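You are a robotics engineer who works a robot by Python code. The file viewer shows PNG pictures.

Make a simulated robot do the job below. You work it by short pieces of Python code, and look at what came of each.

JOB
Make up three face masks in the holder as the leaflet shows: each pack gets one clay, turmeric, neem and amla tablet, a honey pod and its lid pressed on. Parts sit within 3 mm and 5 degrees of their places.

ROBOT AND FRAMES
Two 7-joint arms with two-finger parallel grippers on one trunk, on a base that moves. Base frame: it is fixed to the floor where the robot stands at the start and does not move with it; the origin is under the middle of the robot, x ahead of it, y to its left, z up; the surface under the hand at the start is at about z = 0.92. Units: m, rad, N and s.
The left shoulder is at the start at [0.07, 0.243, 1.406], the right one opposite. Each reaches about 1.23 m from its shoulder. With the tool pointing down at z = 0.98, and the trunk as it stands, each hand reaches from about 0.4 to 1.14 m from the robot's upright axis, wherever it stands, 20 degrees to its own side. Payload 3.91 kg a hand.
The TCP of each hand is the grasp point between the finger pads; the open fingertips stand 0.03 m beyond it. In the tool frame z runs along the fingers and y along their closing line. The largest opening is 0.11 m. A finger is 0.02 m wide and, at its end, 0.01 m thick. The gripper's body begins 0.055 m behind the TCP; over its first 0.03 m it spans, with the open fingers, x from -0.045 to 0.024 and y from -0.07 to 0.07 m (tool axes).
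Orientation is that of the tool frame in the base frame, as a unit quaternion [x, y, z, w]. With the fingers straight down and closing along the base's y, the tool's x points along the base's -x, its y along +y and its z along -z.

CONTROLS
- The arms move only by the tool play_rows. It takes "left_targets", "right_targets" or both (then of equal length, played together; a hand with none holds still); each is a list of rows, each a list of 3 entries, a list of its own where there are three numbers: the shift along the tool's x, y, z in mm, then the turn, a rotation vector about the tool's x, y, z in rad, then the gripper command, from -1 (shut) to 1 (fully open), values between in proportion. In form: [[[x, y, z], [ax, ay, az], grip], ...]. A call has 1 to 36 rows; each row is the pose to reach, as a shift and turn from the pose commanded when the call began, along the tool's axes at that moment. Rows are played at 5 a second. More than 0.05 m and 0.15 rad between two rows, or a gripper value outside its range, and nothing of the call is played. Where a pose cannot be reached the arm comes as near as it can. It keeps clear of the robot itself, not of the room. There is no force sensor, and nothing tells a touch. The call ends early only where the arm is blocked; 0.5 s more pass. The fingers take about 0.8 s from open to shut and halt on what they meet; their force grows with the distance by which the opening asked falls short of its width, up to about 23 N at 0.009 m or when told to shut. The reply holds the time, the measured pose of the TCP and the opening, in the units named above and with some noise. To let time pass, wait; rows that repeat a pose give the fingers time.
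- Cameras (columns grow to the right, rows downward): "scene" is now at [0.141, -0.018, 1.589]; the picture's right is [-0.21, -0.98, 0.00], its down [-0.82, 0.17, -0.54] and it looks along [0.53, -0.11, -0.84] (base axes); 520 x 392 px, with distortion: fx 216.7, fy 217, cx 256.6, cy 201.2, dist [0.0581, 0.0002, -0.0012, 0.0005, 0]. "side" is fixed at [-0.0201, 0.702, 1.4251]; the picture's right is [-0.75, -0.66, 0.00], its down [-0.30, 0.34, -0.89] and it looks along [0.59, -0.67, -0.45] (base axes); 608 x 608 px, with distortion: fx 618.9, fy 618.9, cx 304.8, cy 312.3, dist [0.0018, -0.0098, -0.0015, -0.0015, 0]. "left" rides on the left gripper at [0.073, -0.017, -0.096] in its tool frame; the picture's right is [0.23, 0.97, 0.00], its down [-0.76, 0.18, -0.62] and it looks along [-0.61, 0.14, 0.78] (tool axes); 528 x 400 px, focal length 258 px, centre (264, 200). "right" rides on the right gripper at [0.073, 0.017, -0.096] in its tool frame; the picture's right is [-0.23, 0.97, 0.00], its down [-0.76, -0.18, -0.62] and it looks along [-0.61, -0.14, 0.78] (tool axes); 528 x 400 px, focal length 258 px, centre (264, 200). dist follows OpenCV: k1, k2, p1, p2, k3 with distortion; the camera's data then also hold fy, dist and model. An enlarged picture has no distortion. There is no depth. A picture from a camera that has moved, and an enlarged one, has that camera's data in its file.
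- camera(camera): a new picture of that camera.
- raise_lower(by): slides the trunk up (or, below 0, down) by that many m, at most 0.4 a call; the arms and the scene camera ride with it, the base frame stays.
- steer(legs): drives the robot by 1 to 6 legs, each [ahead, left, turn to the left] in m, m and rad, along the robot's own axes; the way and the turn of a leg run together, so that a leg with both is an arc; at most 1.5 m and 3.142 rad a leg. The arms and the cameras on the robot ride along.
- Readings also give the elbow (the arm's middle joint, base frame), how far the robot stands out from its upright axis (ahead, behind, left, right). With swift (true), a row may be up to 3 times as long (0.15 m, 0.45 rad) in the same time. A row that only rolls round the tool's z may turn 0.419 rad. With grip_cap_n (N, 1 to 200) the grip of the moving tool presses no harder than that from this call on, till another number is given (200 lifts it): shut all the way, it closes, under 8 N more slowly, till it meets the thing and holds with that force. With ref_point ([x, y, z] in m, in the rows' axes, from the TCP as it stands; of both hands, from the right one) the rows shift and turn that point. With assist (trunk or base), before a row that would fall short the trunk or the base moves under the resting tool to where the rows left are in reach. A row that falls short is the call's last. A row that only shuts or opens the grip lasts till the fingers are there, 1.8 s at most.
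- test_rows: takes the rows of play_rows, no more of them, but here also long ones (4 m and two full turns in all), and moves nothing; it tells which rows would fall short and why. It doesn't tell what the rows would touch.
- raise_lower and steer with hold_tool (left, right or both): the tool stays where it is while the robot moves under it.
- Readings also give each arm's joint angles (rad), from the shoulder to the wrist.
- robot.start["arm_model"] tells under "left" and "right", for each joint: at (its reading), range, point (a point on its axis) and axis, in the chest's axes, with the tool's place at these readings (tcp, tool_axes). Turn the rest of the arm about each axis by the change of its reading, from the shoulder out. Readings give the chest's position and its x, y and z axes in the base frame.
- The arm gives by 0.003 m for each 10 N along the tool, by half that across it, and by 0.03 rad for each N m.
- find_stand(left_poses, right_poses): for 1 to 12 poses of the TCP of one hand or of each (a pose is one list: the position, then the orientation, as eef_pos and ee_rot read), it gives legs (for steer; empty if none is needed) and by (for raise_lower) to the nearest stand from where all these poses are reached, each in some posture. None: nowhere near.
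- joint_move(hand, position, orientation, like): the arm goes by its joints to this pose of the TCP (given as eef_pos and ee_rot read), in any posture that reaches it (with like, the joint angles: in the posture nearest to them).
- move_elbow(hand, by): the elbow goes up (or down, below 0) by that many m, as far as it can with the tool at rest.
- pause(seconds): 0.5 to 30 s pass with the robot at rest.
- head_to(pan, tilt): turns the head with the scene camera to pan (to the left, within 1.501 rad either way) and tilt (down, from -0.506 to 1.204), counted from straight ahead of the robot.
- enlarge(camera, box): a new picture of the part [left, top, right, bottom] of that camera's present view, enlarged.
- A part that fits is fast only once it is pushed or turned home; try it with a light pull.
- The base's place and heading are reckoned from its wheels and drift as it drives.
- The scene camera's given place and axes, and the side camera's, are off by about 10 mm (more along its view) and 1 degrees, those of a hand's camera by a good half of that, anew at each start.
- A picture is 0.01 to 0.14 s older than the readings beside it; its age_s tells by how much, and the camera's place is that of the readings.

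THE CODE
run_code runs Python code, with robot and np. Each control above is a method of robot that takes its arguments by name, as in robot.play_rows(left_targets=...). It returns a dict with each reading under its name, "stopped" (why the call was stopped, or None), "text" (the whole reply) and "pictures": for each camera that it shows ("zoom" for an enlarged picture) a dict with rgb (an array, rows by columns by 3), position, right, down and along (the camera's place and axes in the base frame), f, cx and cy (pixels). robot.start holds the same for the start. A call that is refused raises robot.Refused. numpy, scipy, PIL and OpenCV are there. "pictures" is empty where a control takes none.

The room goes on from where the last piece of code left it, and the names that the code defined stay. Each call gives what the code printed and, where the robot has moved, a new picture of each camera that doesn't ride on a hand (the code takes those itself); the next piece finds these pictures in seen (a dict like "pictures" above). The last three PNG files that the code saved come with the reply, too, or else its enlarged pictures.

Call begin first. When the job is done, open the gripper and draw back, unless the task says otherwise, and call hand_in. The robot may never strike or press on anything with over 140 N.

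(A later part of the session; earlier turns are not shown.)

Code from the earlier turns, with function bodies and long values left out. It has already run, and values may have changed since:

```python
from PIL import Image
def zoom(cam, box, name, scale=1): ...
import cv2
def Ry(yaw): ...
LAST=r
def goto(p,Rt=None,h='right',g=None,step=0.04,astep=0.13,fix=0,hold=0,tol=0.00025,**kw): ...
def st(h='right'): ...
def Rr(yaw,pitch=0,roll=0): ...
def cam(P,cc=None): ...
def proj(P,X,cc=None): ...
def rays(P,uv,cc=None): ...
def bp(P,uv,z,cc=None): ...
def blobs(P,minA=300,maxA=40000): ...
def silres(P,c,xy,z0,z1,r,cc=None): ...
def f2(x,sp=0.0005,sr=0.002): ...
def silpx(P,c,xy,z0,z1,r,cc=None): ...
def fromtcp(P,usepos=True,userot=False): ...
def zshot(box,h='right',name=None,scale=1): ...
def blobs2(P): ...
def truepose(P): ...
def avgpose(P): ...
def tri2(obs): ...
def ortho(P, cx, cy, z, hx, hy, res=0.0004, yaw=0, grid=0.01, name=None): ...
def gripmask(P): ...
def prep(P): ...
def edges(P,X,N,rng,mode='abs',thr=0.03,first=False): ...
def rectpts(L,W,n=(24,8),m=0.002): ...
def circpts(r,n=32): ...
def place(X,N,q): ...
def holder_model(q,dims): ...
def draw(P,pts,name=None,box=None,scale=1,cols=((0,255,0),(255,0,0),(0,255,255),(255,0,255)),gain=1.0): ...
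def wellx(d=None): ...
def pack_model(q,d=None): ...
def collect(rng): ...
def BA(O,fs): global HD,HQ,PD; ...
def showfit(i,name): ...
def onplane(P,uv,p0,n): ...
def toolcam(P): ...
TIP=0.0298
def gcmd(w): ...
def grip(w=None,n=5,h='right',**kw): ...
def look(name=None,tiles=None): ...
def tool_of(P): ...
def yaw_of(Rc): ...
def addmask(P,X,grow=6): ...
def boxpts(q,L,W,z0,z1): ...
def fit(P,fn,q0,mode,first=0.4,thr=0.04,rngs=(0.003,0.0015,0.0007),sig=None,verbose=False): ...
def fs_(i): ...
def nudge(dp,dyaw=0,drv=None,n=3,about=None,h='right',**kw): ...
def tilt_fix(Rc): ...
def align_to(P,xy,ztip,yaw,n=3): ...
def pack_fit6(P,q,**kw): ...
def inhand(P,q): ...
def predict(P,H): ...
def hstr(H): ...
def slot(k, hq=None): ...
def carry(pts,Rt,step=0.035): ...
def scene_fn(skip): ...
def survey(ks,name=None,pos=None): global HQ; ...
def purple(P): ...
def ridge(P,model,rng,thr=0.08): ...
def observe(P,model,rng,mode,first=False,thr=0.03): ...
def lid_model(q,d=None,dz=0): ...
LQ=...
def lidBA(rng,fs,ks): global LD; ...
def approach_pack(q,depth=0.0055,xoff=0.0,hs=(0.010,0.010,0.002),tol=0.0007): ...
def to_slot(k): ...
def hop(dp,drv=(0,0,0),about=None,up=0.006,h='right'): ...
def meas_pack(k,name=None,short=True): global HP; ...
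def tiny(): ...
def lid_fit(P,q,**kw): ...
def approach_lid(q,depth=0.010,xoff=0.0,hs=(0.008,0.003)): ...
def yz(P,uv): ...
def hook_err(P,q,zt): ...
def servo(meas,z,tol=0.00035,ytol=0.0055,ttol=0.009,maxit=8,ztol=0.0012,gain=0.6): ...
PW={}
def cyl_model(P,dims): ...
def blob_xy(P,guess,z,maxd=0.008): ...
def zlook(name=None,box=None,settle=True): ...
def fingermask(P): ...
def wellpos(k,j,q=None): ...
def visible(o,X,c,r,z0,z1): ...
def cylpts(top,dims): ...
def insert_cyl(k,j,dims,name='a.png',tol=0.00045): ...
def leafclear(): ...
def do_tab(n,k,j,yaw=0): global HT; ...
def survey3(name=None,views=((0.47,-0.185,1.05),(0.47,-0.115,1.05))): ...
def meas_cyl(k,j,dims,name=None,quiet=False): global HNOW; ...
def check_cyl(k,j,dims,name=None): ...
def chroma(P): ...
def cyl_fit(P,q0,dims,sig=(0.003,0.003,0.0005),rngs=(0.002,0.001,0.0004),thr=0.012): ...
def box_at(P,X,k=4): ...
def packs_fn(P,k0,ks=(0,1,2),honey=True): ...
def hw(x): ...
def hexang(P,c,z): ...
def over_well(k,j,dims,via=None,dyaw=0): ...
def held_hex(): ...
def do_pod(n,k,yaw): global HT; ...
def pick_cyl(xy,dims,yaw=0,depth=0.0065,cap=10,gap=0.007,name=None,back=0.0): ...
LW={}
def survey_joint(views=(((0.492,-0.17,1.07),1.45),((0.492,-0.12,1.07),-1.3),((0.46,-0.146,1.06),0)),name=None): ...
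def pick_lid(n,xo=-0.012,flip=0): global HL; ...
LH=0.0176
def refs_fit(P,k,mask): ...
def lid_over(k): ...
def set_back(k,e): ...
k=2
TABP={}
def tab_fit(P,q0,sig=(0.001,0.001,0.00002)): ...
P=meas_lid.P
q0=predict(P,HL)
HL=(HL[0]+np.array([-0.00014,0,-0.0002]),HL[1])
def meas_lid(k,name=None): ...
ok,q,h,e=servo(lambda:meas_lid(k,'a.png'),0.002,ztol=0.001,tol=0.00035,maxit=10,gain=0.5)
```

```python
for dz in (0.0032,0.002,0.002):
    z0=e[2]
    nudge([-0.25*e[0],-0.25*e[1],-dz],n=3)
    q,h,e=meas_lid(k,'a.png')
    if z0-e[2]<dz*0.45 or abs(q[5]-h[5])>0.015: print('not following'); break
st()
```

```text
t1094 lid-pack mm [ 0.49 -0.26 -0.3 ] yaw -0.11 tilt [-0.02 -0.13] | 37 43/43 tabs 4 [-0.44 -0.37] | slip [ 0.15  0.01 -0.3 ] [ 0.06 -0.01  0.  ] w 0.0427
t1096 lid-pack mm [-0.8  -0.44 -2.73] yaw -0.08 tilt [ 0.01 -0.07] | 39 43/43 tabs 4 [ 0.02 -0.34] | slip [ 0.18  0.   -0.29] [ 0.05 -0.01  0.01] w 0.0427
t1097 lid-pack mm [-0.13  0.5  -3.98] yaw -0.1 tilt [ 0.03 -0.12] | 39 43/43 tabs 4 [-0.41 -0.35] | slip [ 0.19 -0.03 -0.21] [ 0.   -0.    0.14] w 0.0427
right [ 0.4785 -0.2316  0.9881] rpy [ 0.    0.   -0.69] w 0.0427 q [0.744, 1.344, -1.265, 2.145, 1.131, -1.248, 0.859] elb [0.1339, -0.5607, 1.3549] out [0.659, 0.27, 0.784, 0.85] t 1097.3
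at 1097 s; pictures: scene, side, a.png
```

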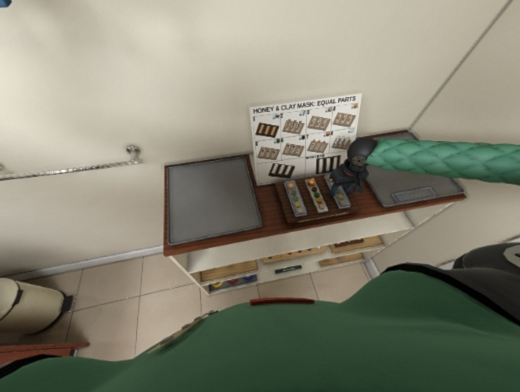

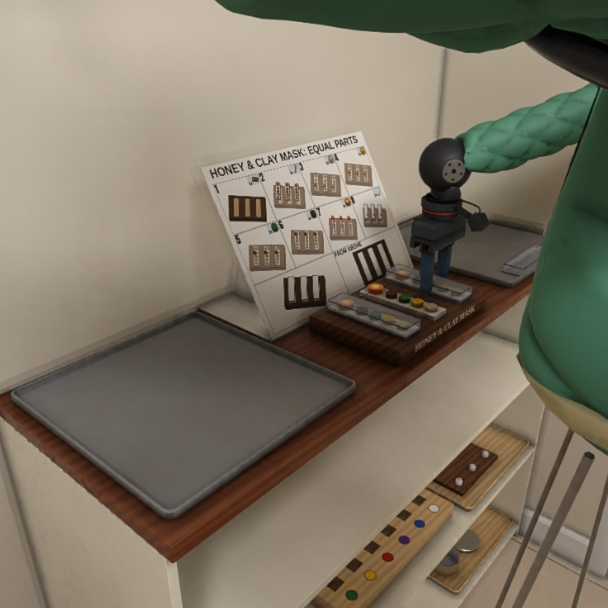

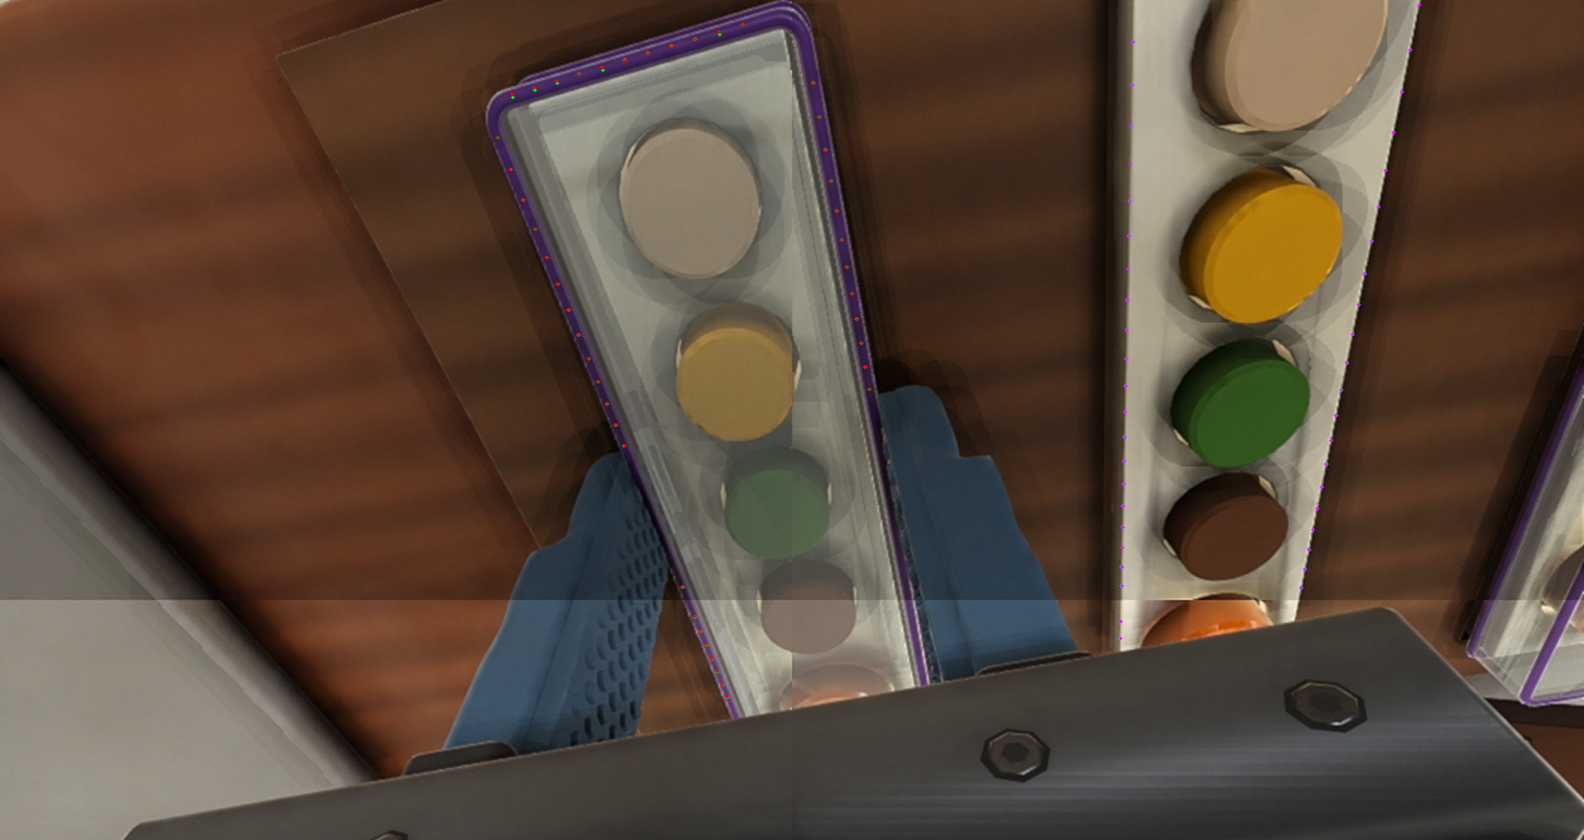

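```python
grip(None,n=3,grip_cap_n=200)
cmd=-0.0052
for dz in (0.0025,0.0025,0.0028):
    nudge([-0.25*e[0],-0.25*e[1],-dz],n=3); cmd-=dz
    q,h,e=meas_lid(k,'a.png'); print('  cmd',round(cmd*1000,1))
    if abs(q[5]-h[5])>0.015: print('tilting'); break
st(); zoom('side',[370,235,480,325],'b.png',2);
```

```text
t1100 lid-pack mm [-0.32 -0.01 -4.95] yaw -0.1 tilt [ 0.11 -0.05] | 42 43/43 tabs 4 [-0.56 -0.45] | slip [ 0.2  -0.04 -0.16] [ 0.   -0.    0.15] w 0.0427
  cmd -7.7
t1101 lid-pack mm [-0.24  0.02 -5.1 ] yaw -0.11 tilt [ 0.1  -0.07] | 38 43/43 tabs 4 [-0.63 -0.2 ] | slip [ 0.19 -0.03 -0.17] [ 0.01 -0.    0.12] w 0.0427
  cmd -10.2
t1102 lid-pack mm [-0.27  0.06 -5.02] yaw -0.15 tilt [-0.02 -0.15] | 39 41/41 tabs 4 [ 0.14 -0.06] | slip [ 0.2  -0.02 -0.26] [ 0.02 -0.    0.09] w 0.0427
  cmd -13.0
right [ 0.4783 -0.2302  0.9874] rpy [ 0.    0.   -0.69] w 0.0427 q [0.742, 1.339, -1.262, 2.136, 1.133, -1.248, 0.853] elb [0.1358, -0.558, 1.3497] out [0.659, 0.27, 0.785, 0.848] t 1102.4
at 1102 s; pictures: scene, side, a.png, b.png
```

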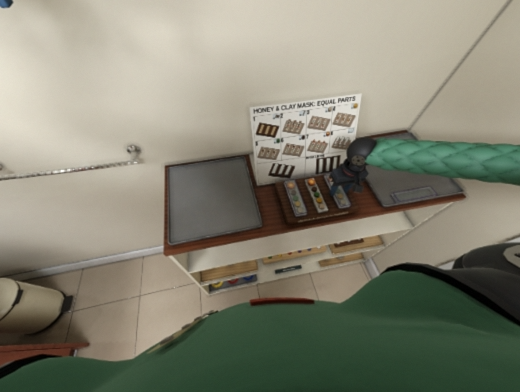

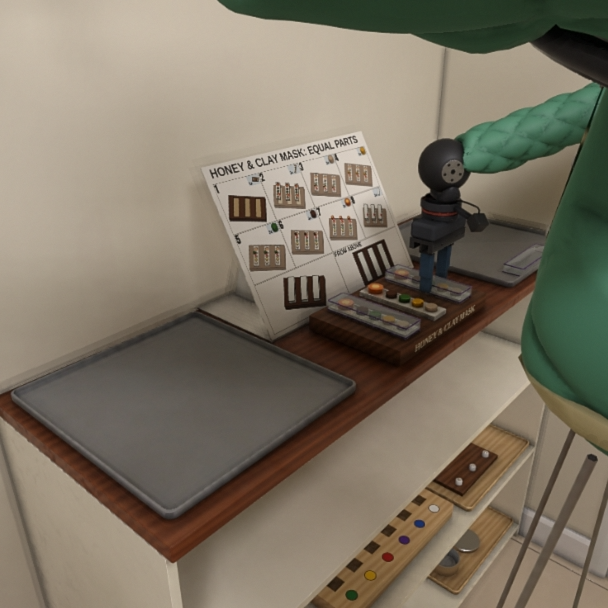

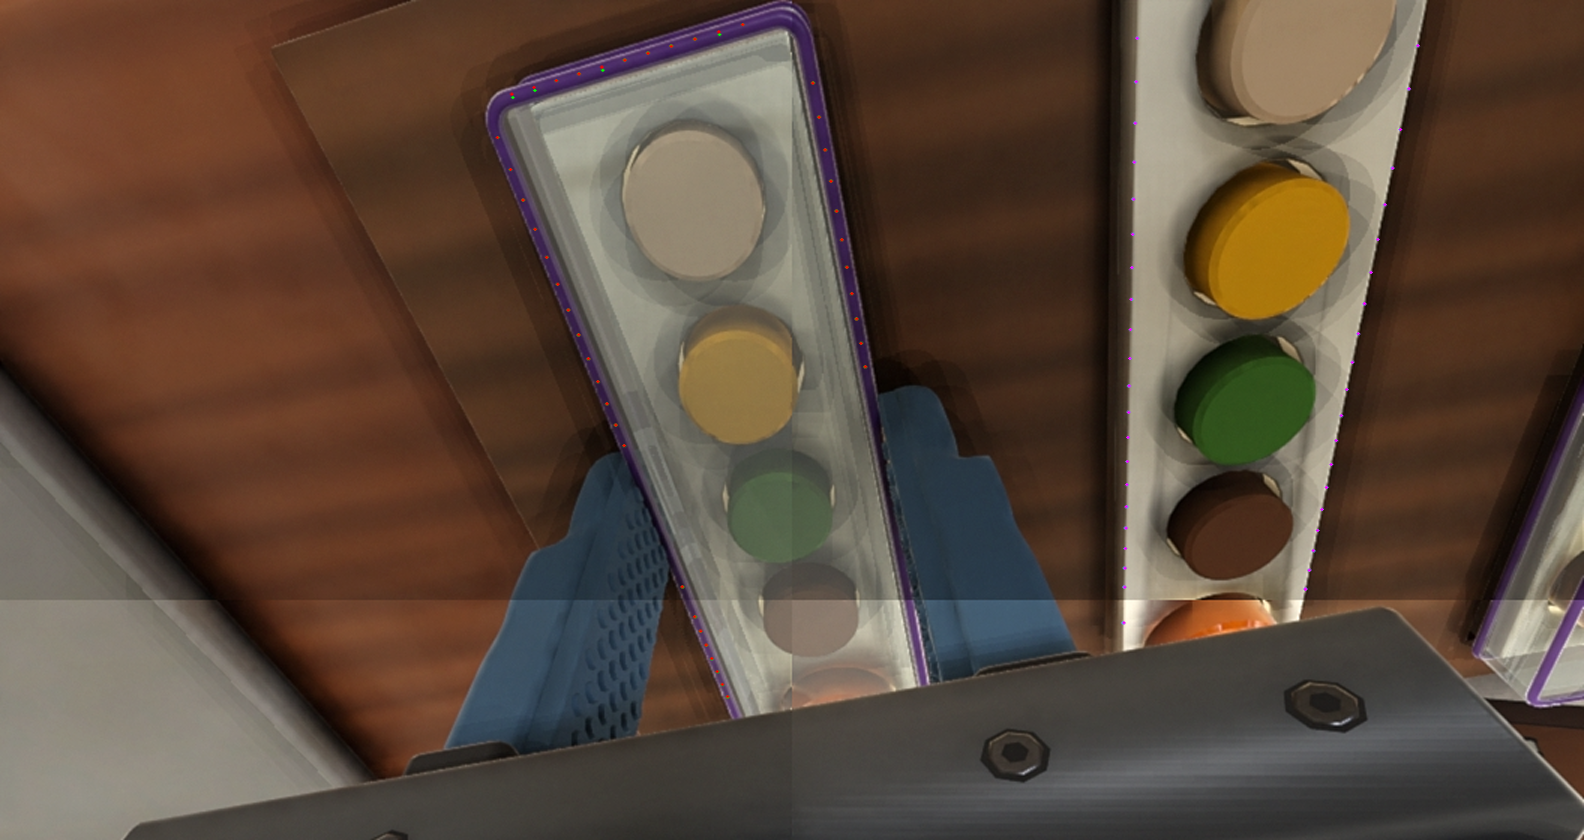

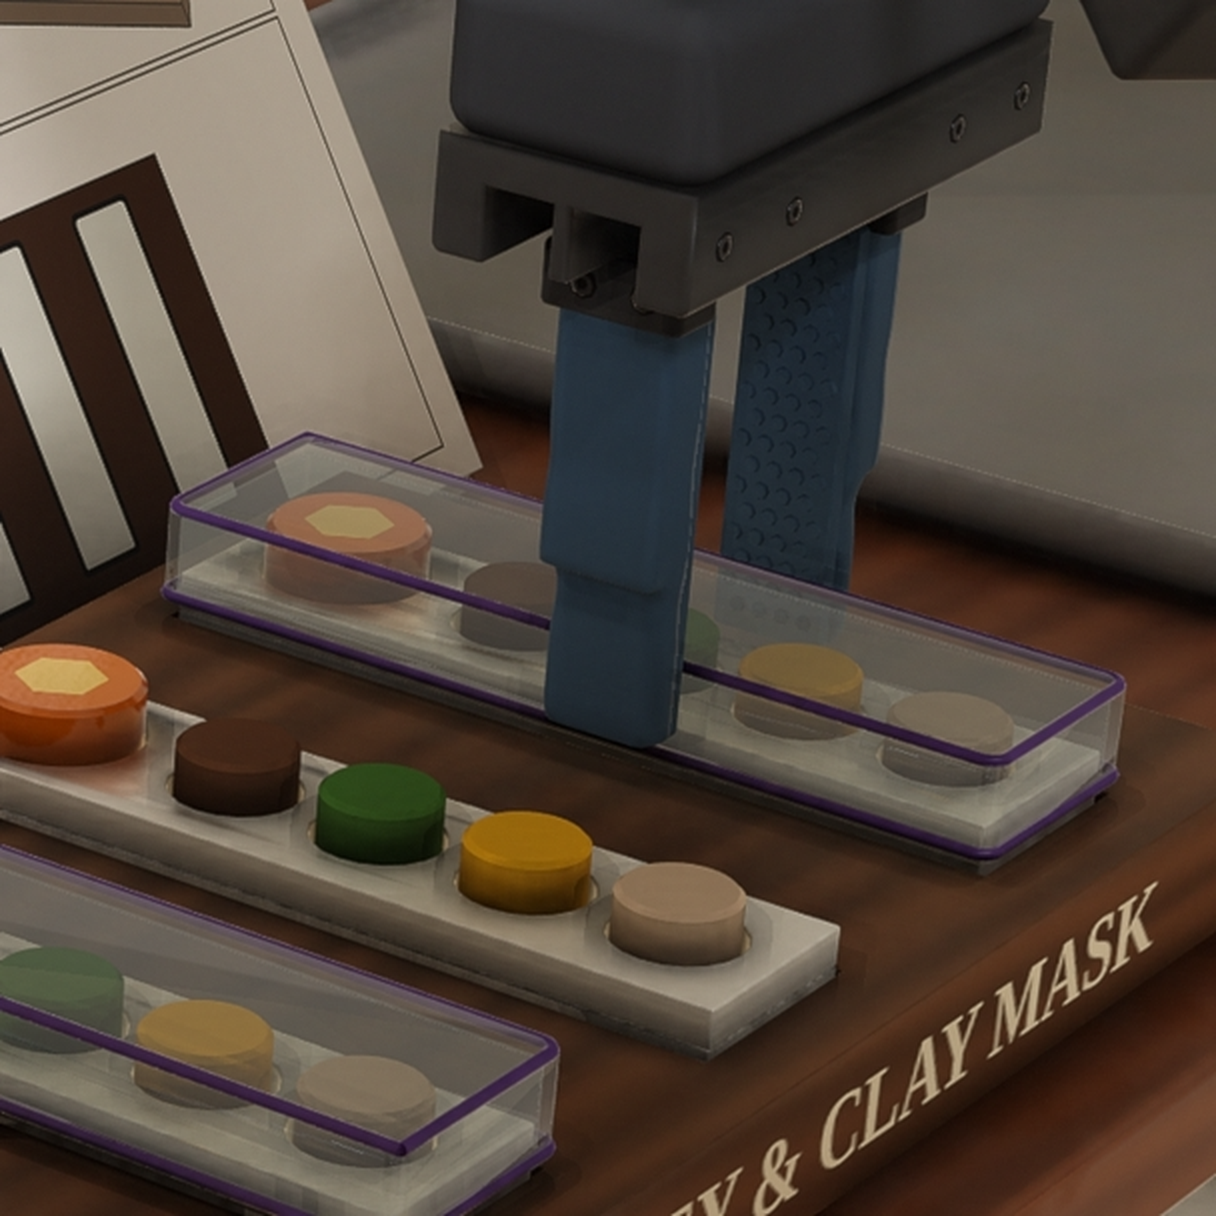

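```python
nudge([0,0,0.0078],n=4); q,h,e=meas_lid(k)
A=robot.enlarge(camera='side',box=[425,270,480,315])['pictures']['zoom']['rgb']
nudge([0,0,0.0028],n=3); q,h,e=meas_lid(k)
B=robot.enlarge(camera='side',box=[425,270,480,315])['pictures']['zoom']['rgb']
im=np.clip(np.hstack([A,B]).astype(float)*1.6,0,255).astype(np.uint8); Image.fromarray(cv2.resize(im,None,fx=1.4,fy=1.4,interpolation=cv2.INTER_CUBIC)).save('b.png')
```

```text
t1104 lid-pack mm [-0.39  0.06 -4.82] yaw -0.11 tilt [ 0.08 -0.03] | 41 43/43 tabs 4 [-1.08 -0.32] | slip [ 0.2  -0.01 -0.23] [ 0.03 -0.    0.11] w 0.0427
t1106 lid-pack mm [-1.98  0.6  -2.18] yaw -0.1 tilt [ 0.09 -0.03] | 39 42/42 tabs 3 [ 2.25 -0.31] | slip [ 0.2  -0.   -0.28] [ 0.02 -0.    0.11] w 0.0427
at 1106 s; pictures: scene, side, b.png
```

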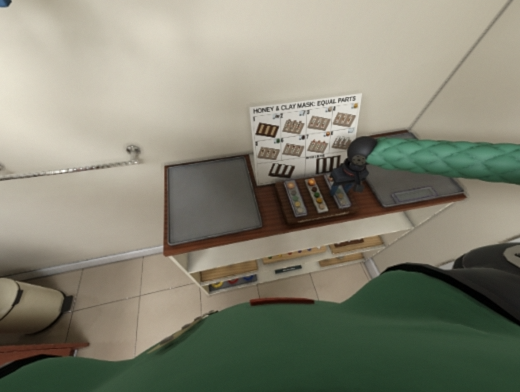

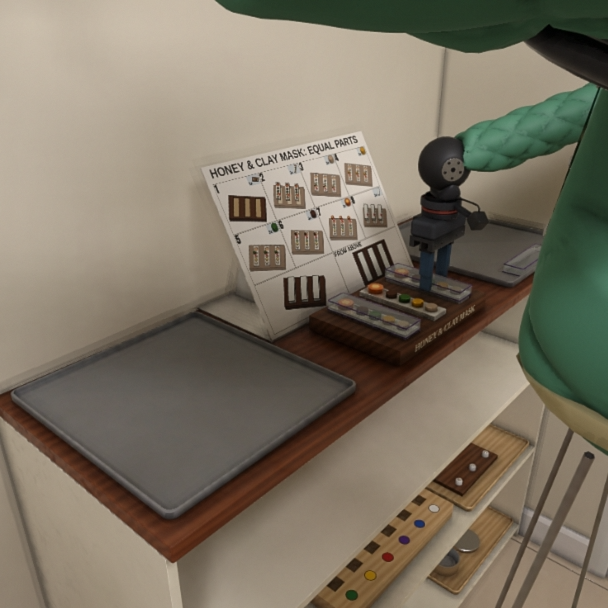

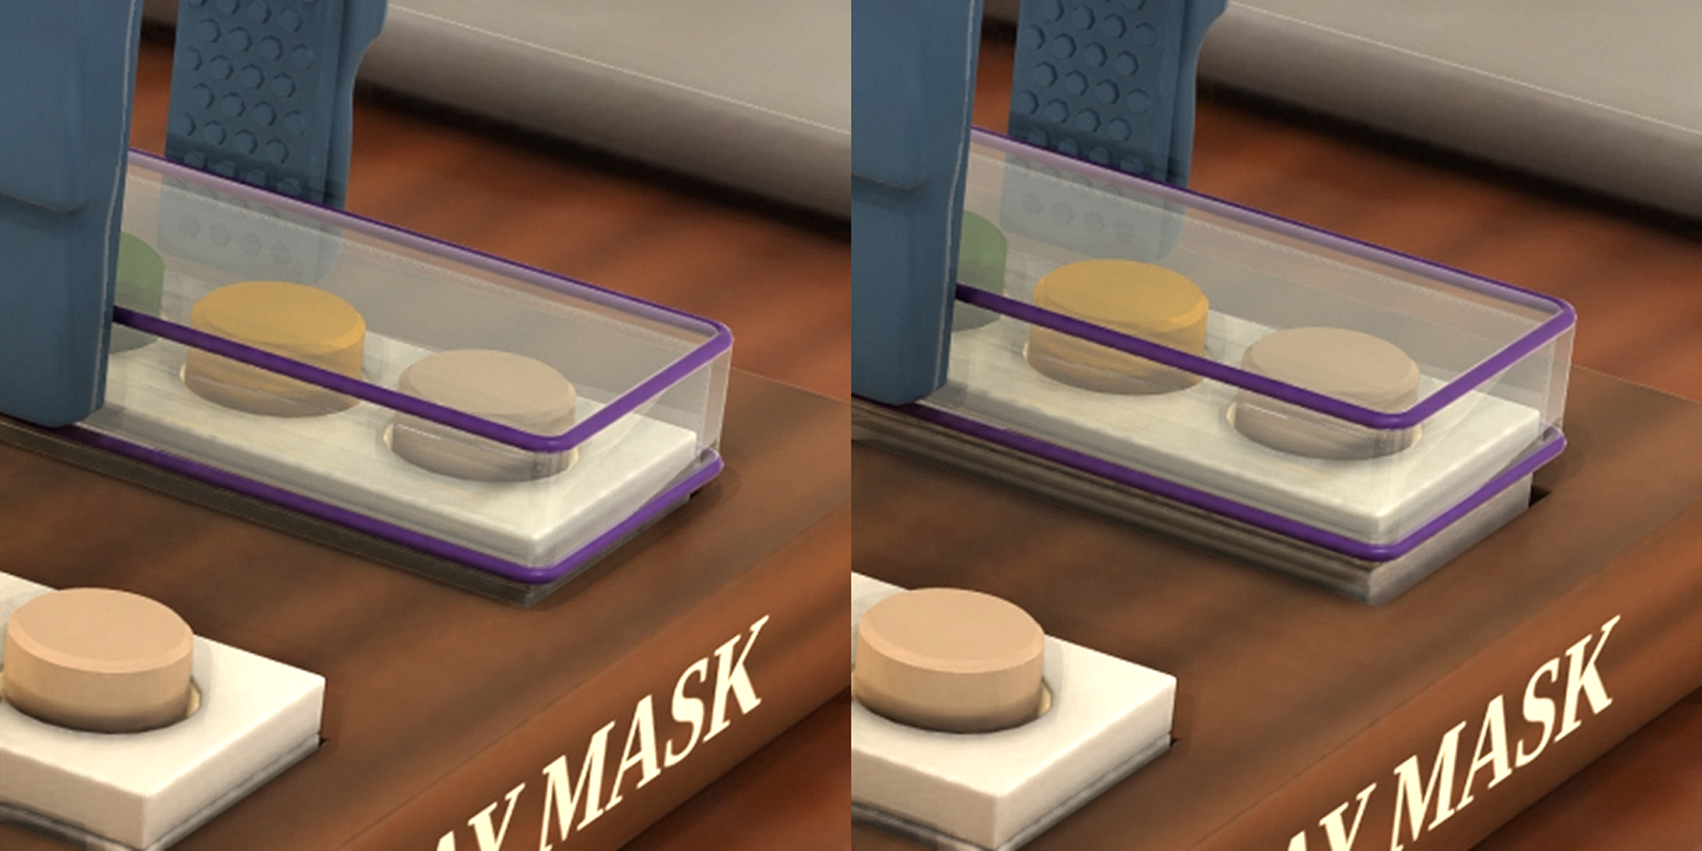

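```python
e[0]=0.0005; set_back(k,e)
Ps=survey_joint(name='c.png')
```

```text
t1107 lid-pack mm [-0.38  0.01 -4.8 ] yaw -0.11 tilt [ 0.05 -0.06] | 42 41/41 tabs 4 [ 0.4 -0.5] | slip [ 0.2  -0.03 -0.18] [ 0.01 -0.    0.14] w 0.0427
('L', 0) vs slot [ 0.12  1.19 20.72] yaw -0.03 tilt [ 0.26 -0.01] n 207
('P', 1) vs slot [-0.61  0.66  8.18] yaw 0.25 tilt [0. 0.] n 380
('L', 2) vs slot [ 0.33  0.3  20.83] yaw -0.24 tilt [-0.07 -0.12] n 194
median res px 0.1178757003188277
at 1126 s; pictures: scene, side, c.png
```

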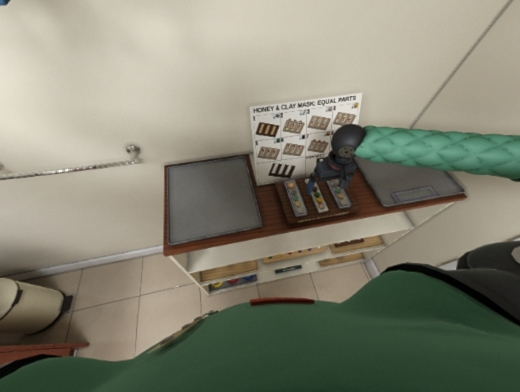

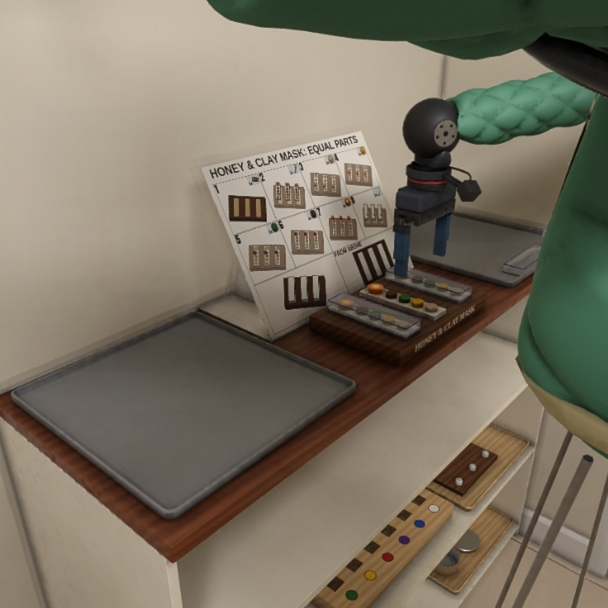

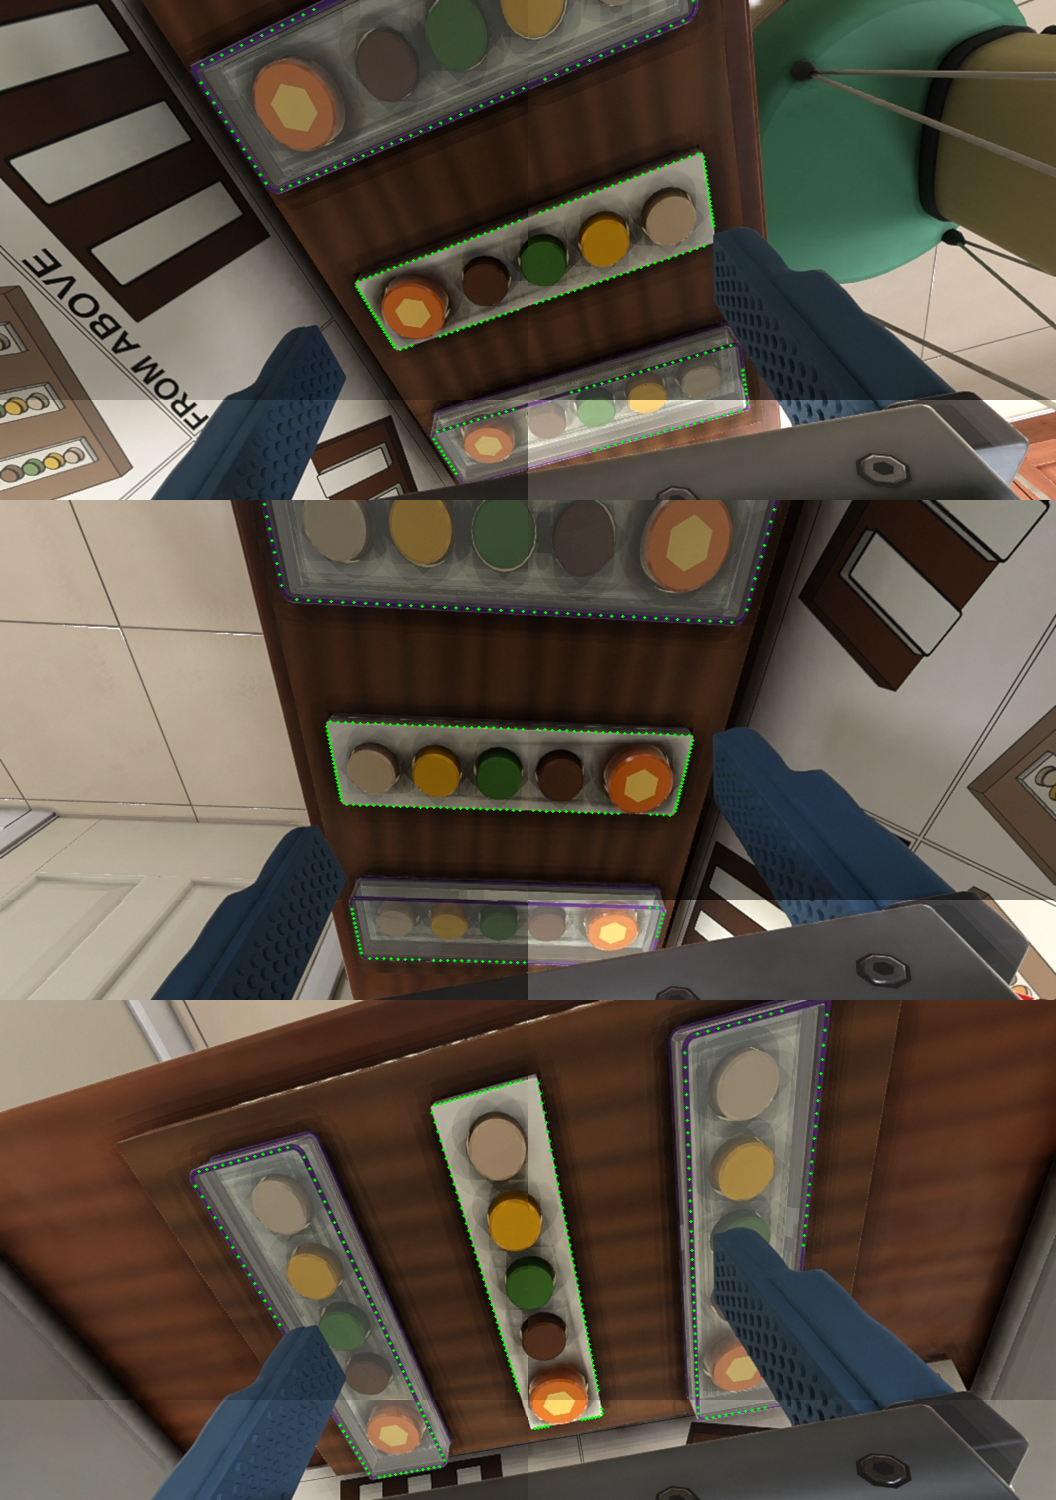

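```python
TABP={}
for j in range(4):
    w=wellpos(1,j)+[0,0,0.008]; out=[]
    for P in Ps:
        q_,i_=tab_fit(P,w); out.append(np.r_[(q_-w)[:2]*1000,i_['inl'],i_['n']])
    out=np.array(out); print(j,out.round(2).tolist()); good=out[:,2]>20
    TABP[1,j]=w+np.r_[np.average(out[good,:2],axis=0,weights=out[good,2])/1000,0]
goto((0.50,-0.40,1.06),Ry(0)); grip(0.052,n=3)
goto((0.43,-0.53,1.05),Ry(1.567)); st()
P1=look('a.png')
goto((0.46,-0.53,1.05),Ry(0)); st()
P2=look('b.png')
```

```text
0 [[-0.02, 0.63, 62.0, 99.0], [0.11, 0.47, 64.0, 86.0], [0.01, 0.54, 59.0, 82.0]]
1 [[0.36, -0.08, 66.0, 86.0], [0.46, 0.01, 68.0, 86.0], [0.33, 0.01, 55.0, 79.0]]
2 [[0.15, -0.45, 43.0, 65.0], [0.14, -0.54, 61.0, 82.0], [0.09, -0.49, 59.0, 77.0]]
3 [[-0.05, -0.24, 68.0, 80.0], [0.05, -0.37, 72.0, 84.0], [0.01, -0.37, 48.0, 58.0]]
right [ 0.4307 -0.5275  1.0501] rpy [-0.16  0.16 89.35] w 0.0523 q [0.686, 1.731, -1.22, 1.904, 1.506, -1.026, -1.34] elb [-0.0042, -0.5784, 1.5056] out [0.659, 0.27, 0.782, 0.857] t 1134.3
right [ 0.459  -0.5301  1.0502] rpy [0.   0.11 0.23] w 0.0523 q [0.668, 1.682, -1.161, 1.854, 1.515, -1.072, 0.201] elb [0.0155, -0.58, 1.4844] out [0.659, 0.27, 0.782, 0.858] t 1138.5
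at 1139 s; pictures: scene, side, a.png, b.png
```

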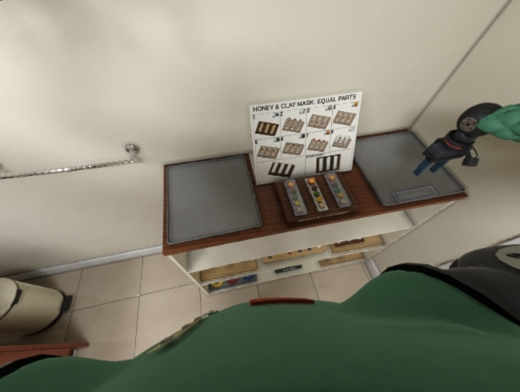

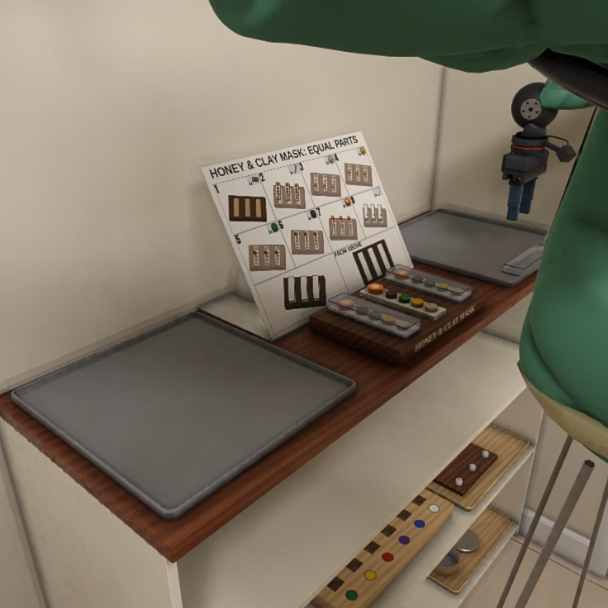

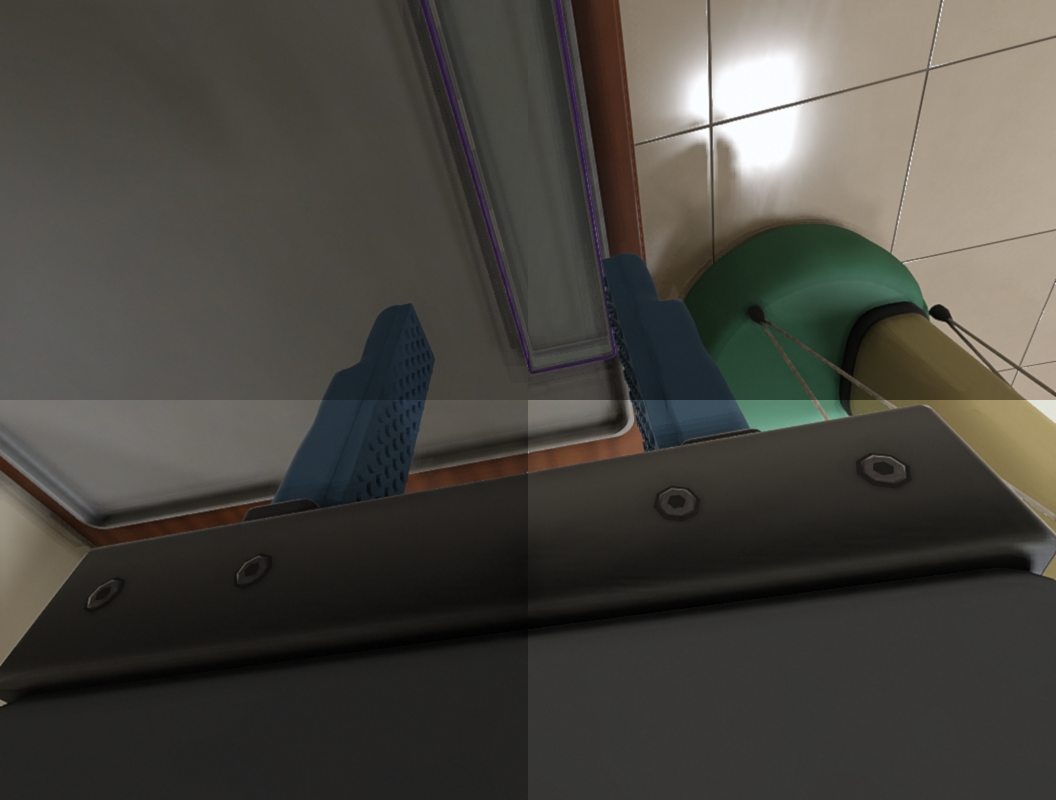

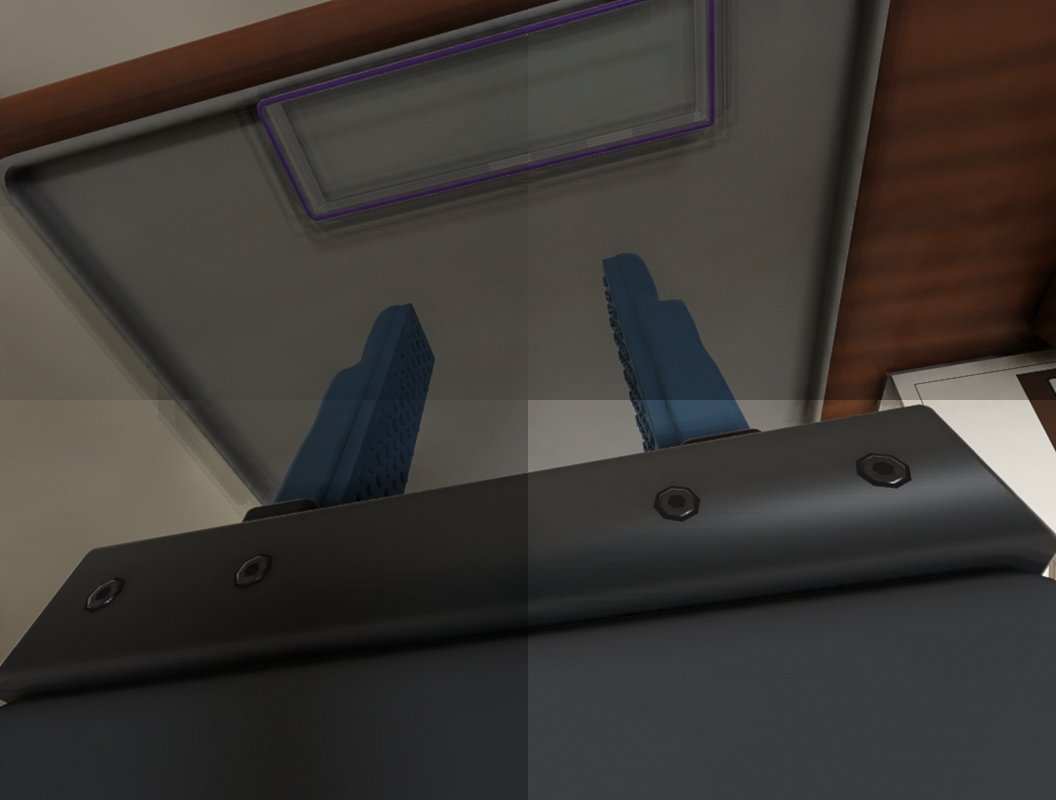

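```python
Z1=zoom('side',[485,235,555,300],'a.png',2)
goto((0.40,-0.47,1.02),Ry(0)); P3=look()
goto((0.46,-0.47,1.01),Ry(0)); P4=look()
goto((0.46,-0.47,1.01),Ry(1.567)); P5=look()
Image.fromarray(np.vstack([draw(P,[],box=(0,0,1056,480),gain=1.5) for P in (P3,P4,P5)])).save('b.png')
```

```text
at 1147 s; pictures: scene, side, a.png, b.png
```

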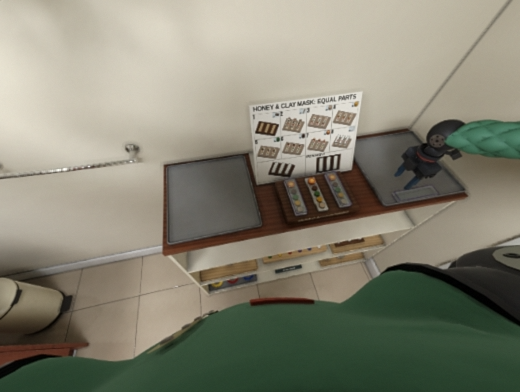

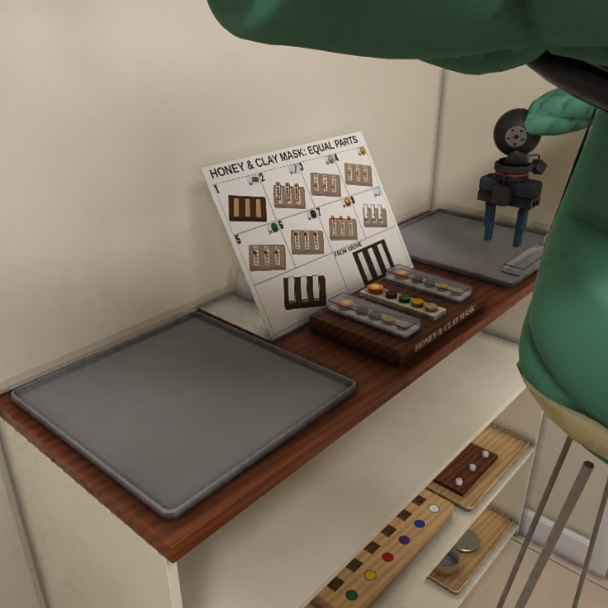

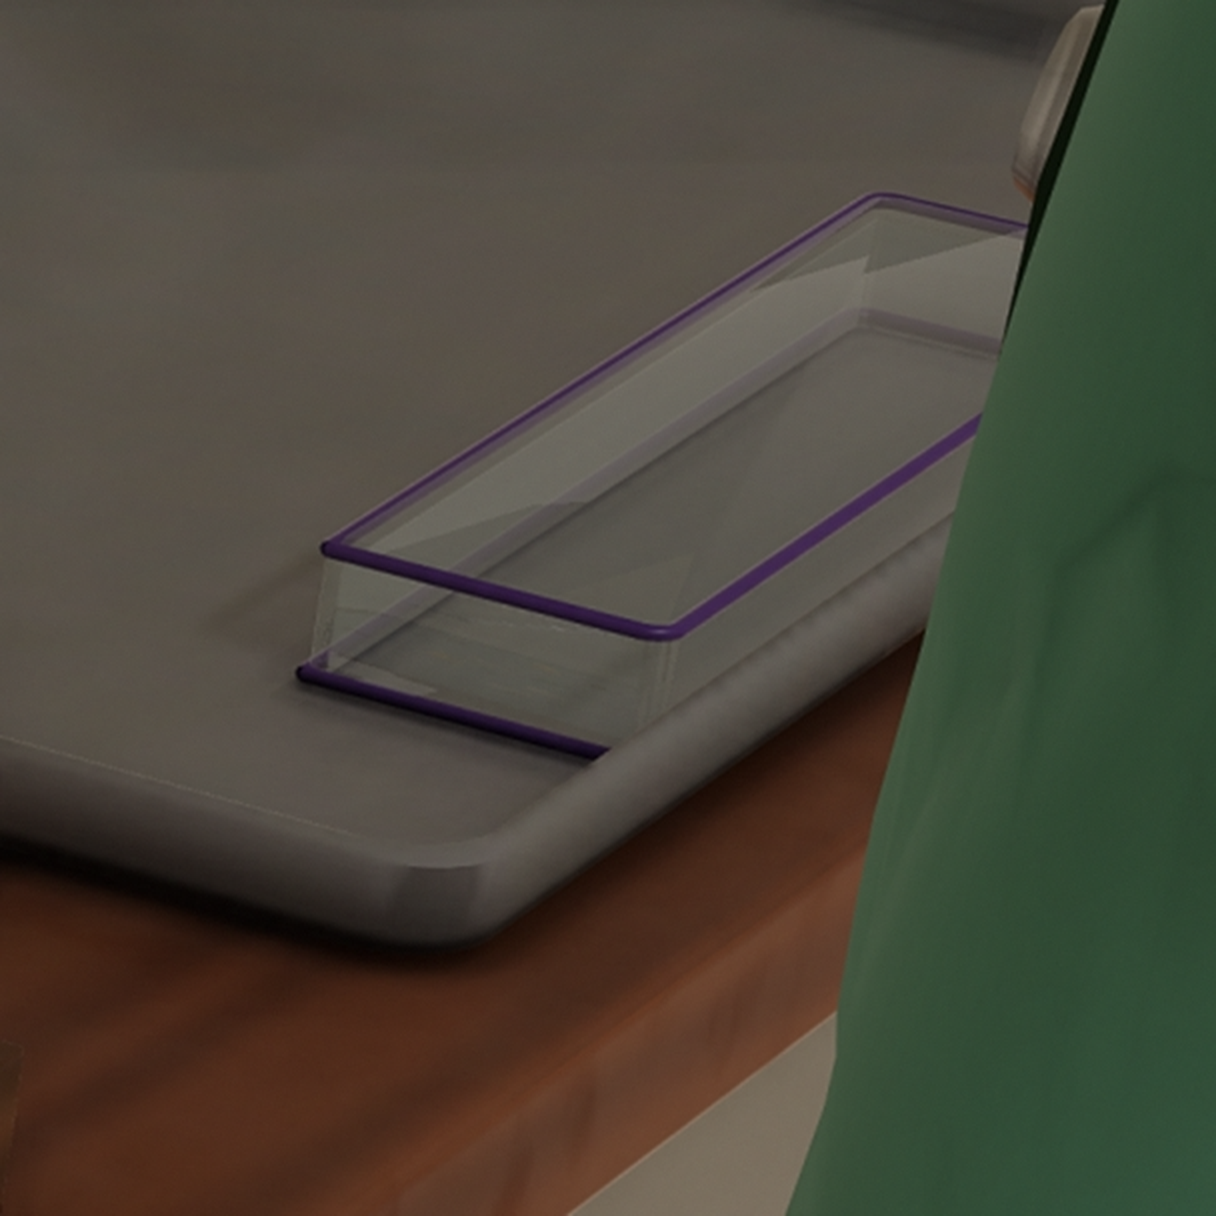

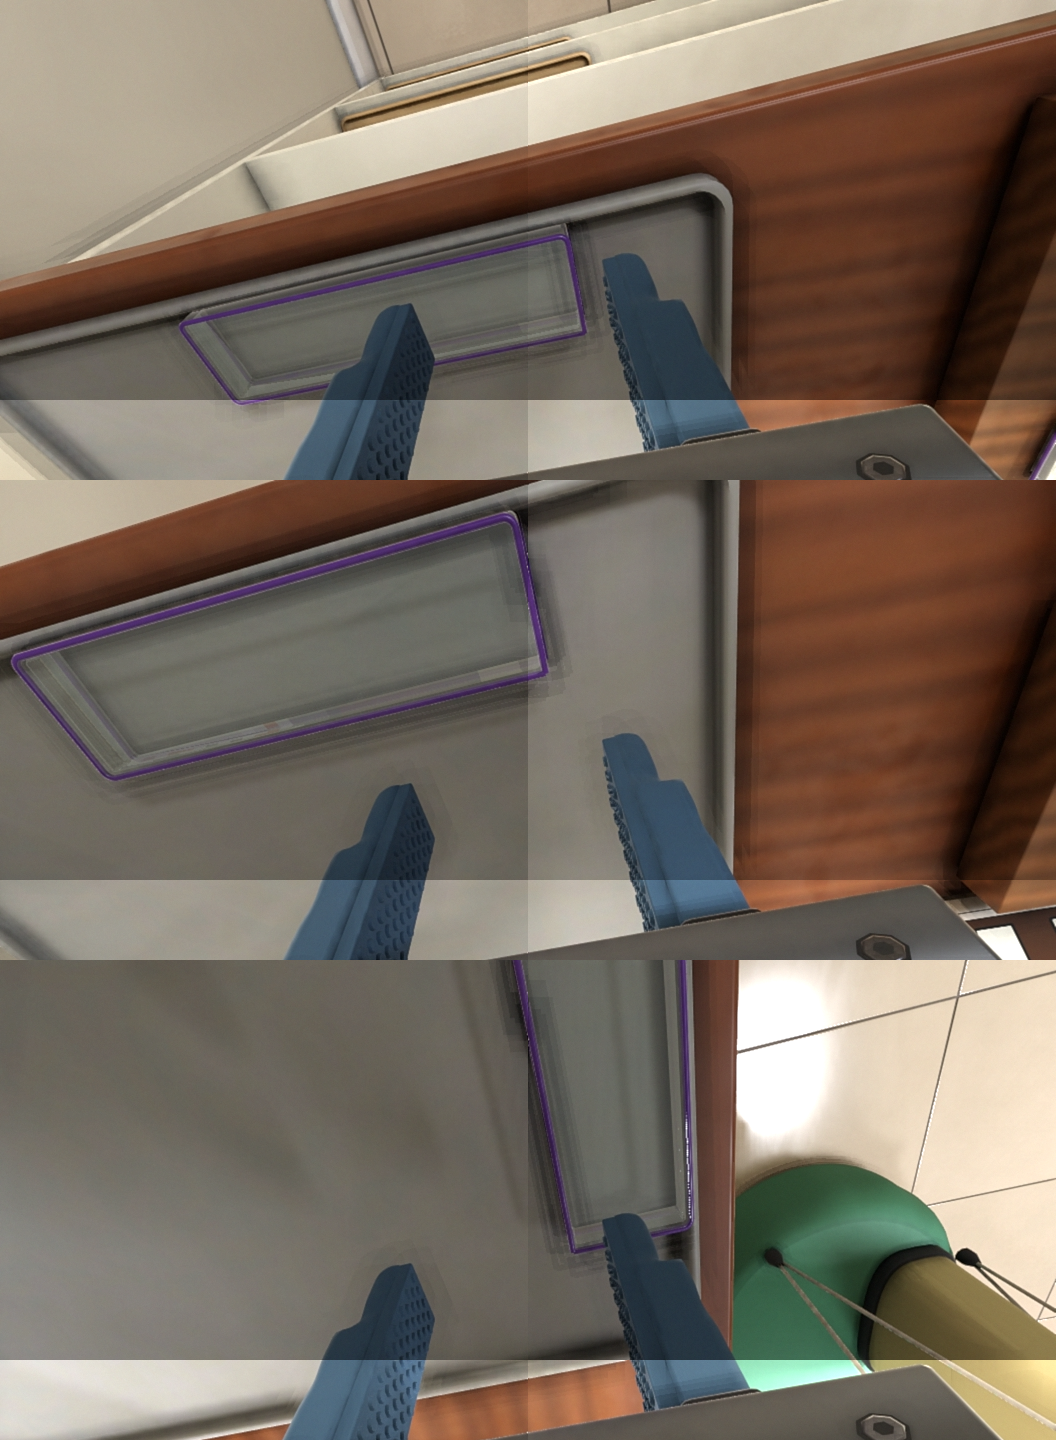

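```python
q=LQ[3].copy(); u=np.array([np.cos(q[3]),np.sin(q[3])]); xo=-0.012; xy=q[:2]+xo*u
goto((xy[0],xy[1],1.02),Ry(q[3])); goto((xy[0],xy[1],q[2]+TIP+0.018),Ry(q[3]),step=0.02); st()
ql,P,i=approach_lid(q,depth=0.0065,xoff=xo); Hpre=inhand(P,ql); print(hstr(Hpre)); st()
draw(P,[i['uv'],i['m']],'a.png',box=(200,0,860,500),scale=2,gain=1.3);
```

```text
right [ 0.4183 -0.5441  0.9903] rpy [-0.08  0.08 89.68] w 0.0523 q [0.642, 1.691, -1.278, 1.84, 1.485, -0.93, -1.368] elb [0.0094, -0.5811, 1.4827] out [0.66, 0.27, 0.781, 0.857] t 1148.5
[ 0.4212 -0.5314  0.9421  1.5676] n79 inl79 med0.08 [  2.9   0.4 -11.2] [0.06 0.12 0.25]
[ 0.4219 -0.532   0.9426  1.5686] n74 inl74 med0.10 [-0.2 -1.8 -5.5] [0.16 0.09 0.25]
[ 0.4212 -0.5314  0.9431  1.5685] n74 inl73 med0.09 [ 0.4  0.1 -9.2] [ 0.07  0.04 -0.24]
left [-1.2  0.3 -0.1] [ 0.06  0.03 -0.25] n71 inl71 med0.11
[-12.24   1.36  23.43] rpy [ 0.03 -0.06 -0.25]
right [ 0.4224 -0.5436  0.966 ] rpy [ 0.    0.   90.08] w 0.0523 q [0.625, 1.656, -1.286, 1.806, 1.47, -0.909, -1.372] elb [0.021, -0.58, 1.4669] out [0.659, 0.27, 0.781, 0.856] t 1153.2
at 1153 s; pictures: scene, side, a.png
```

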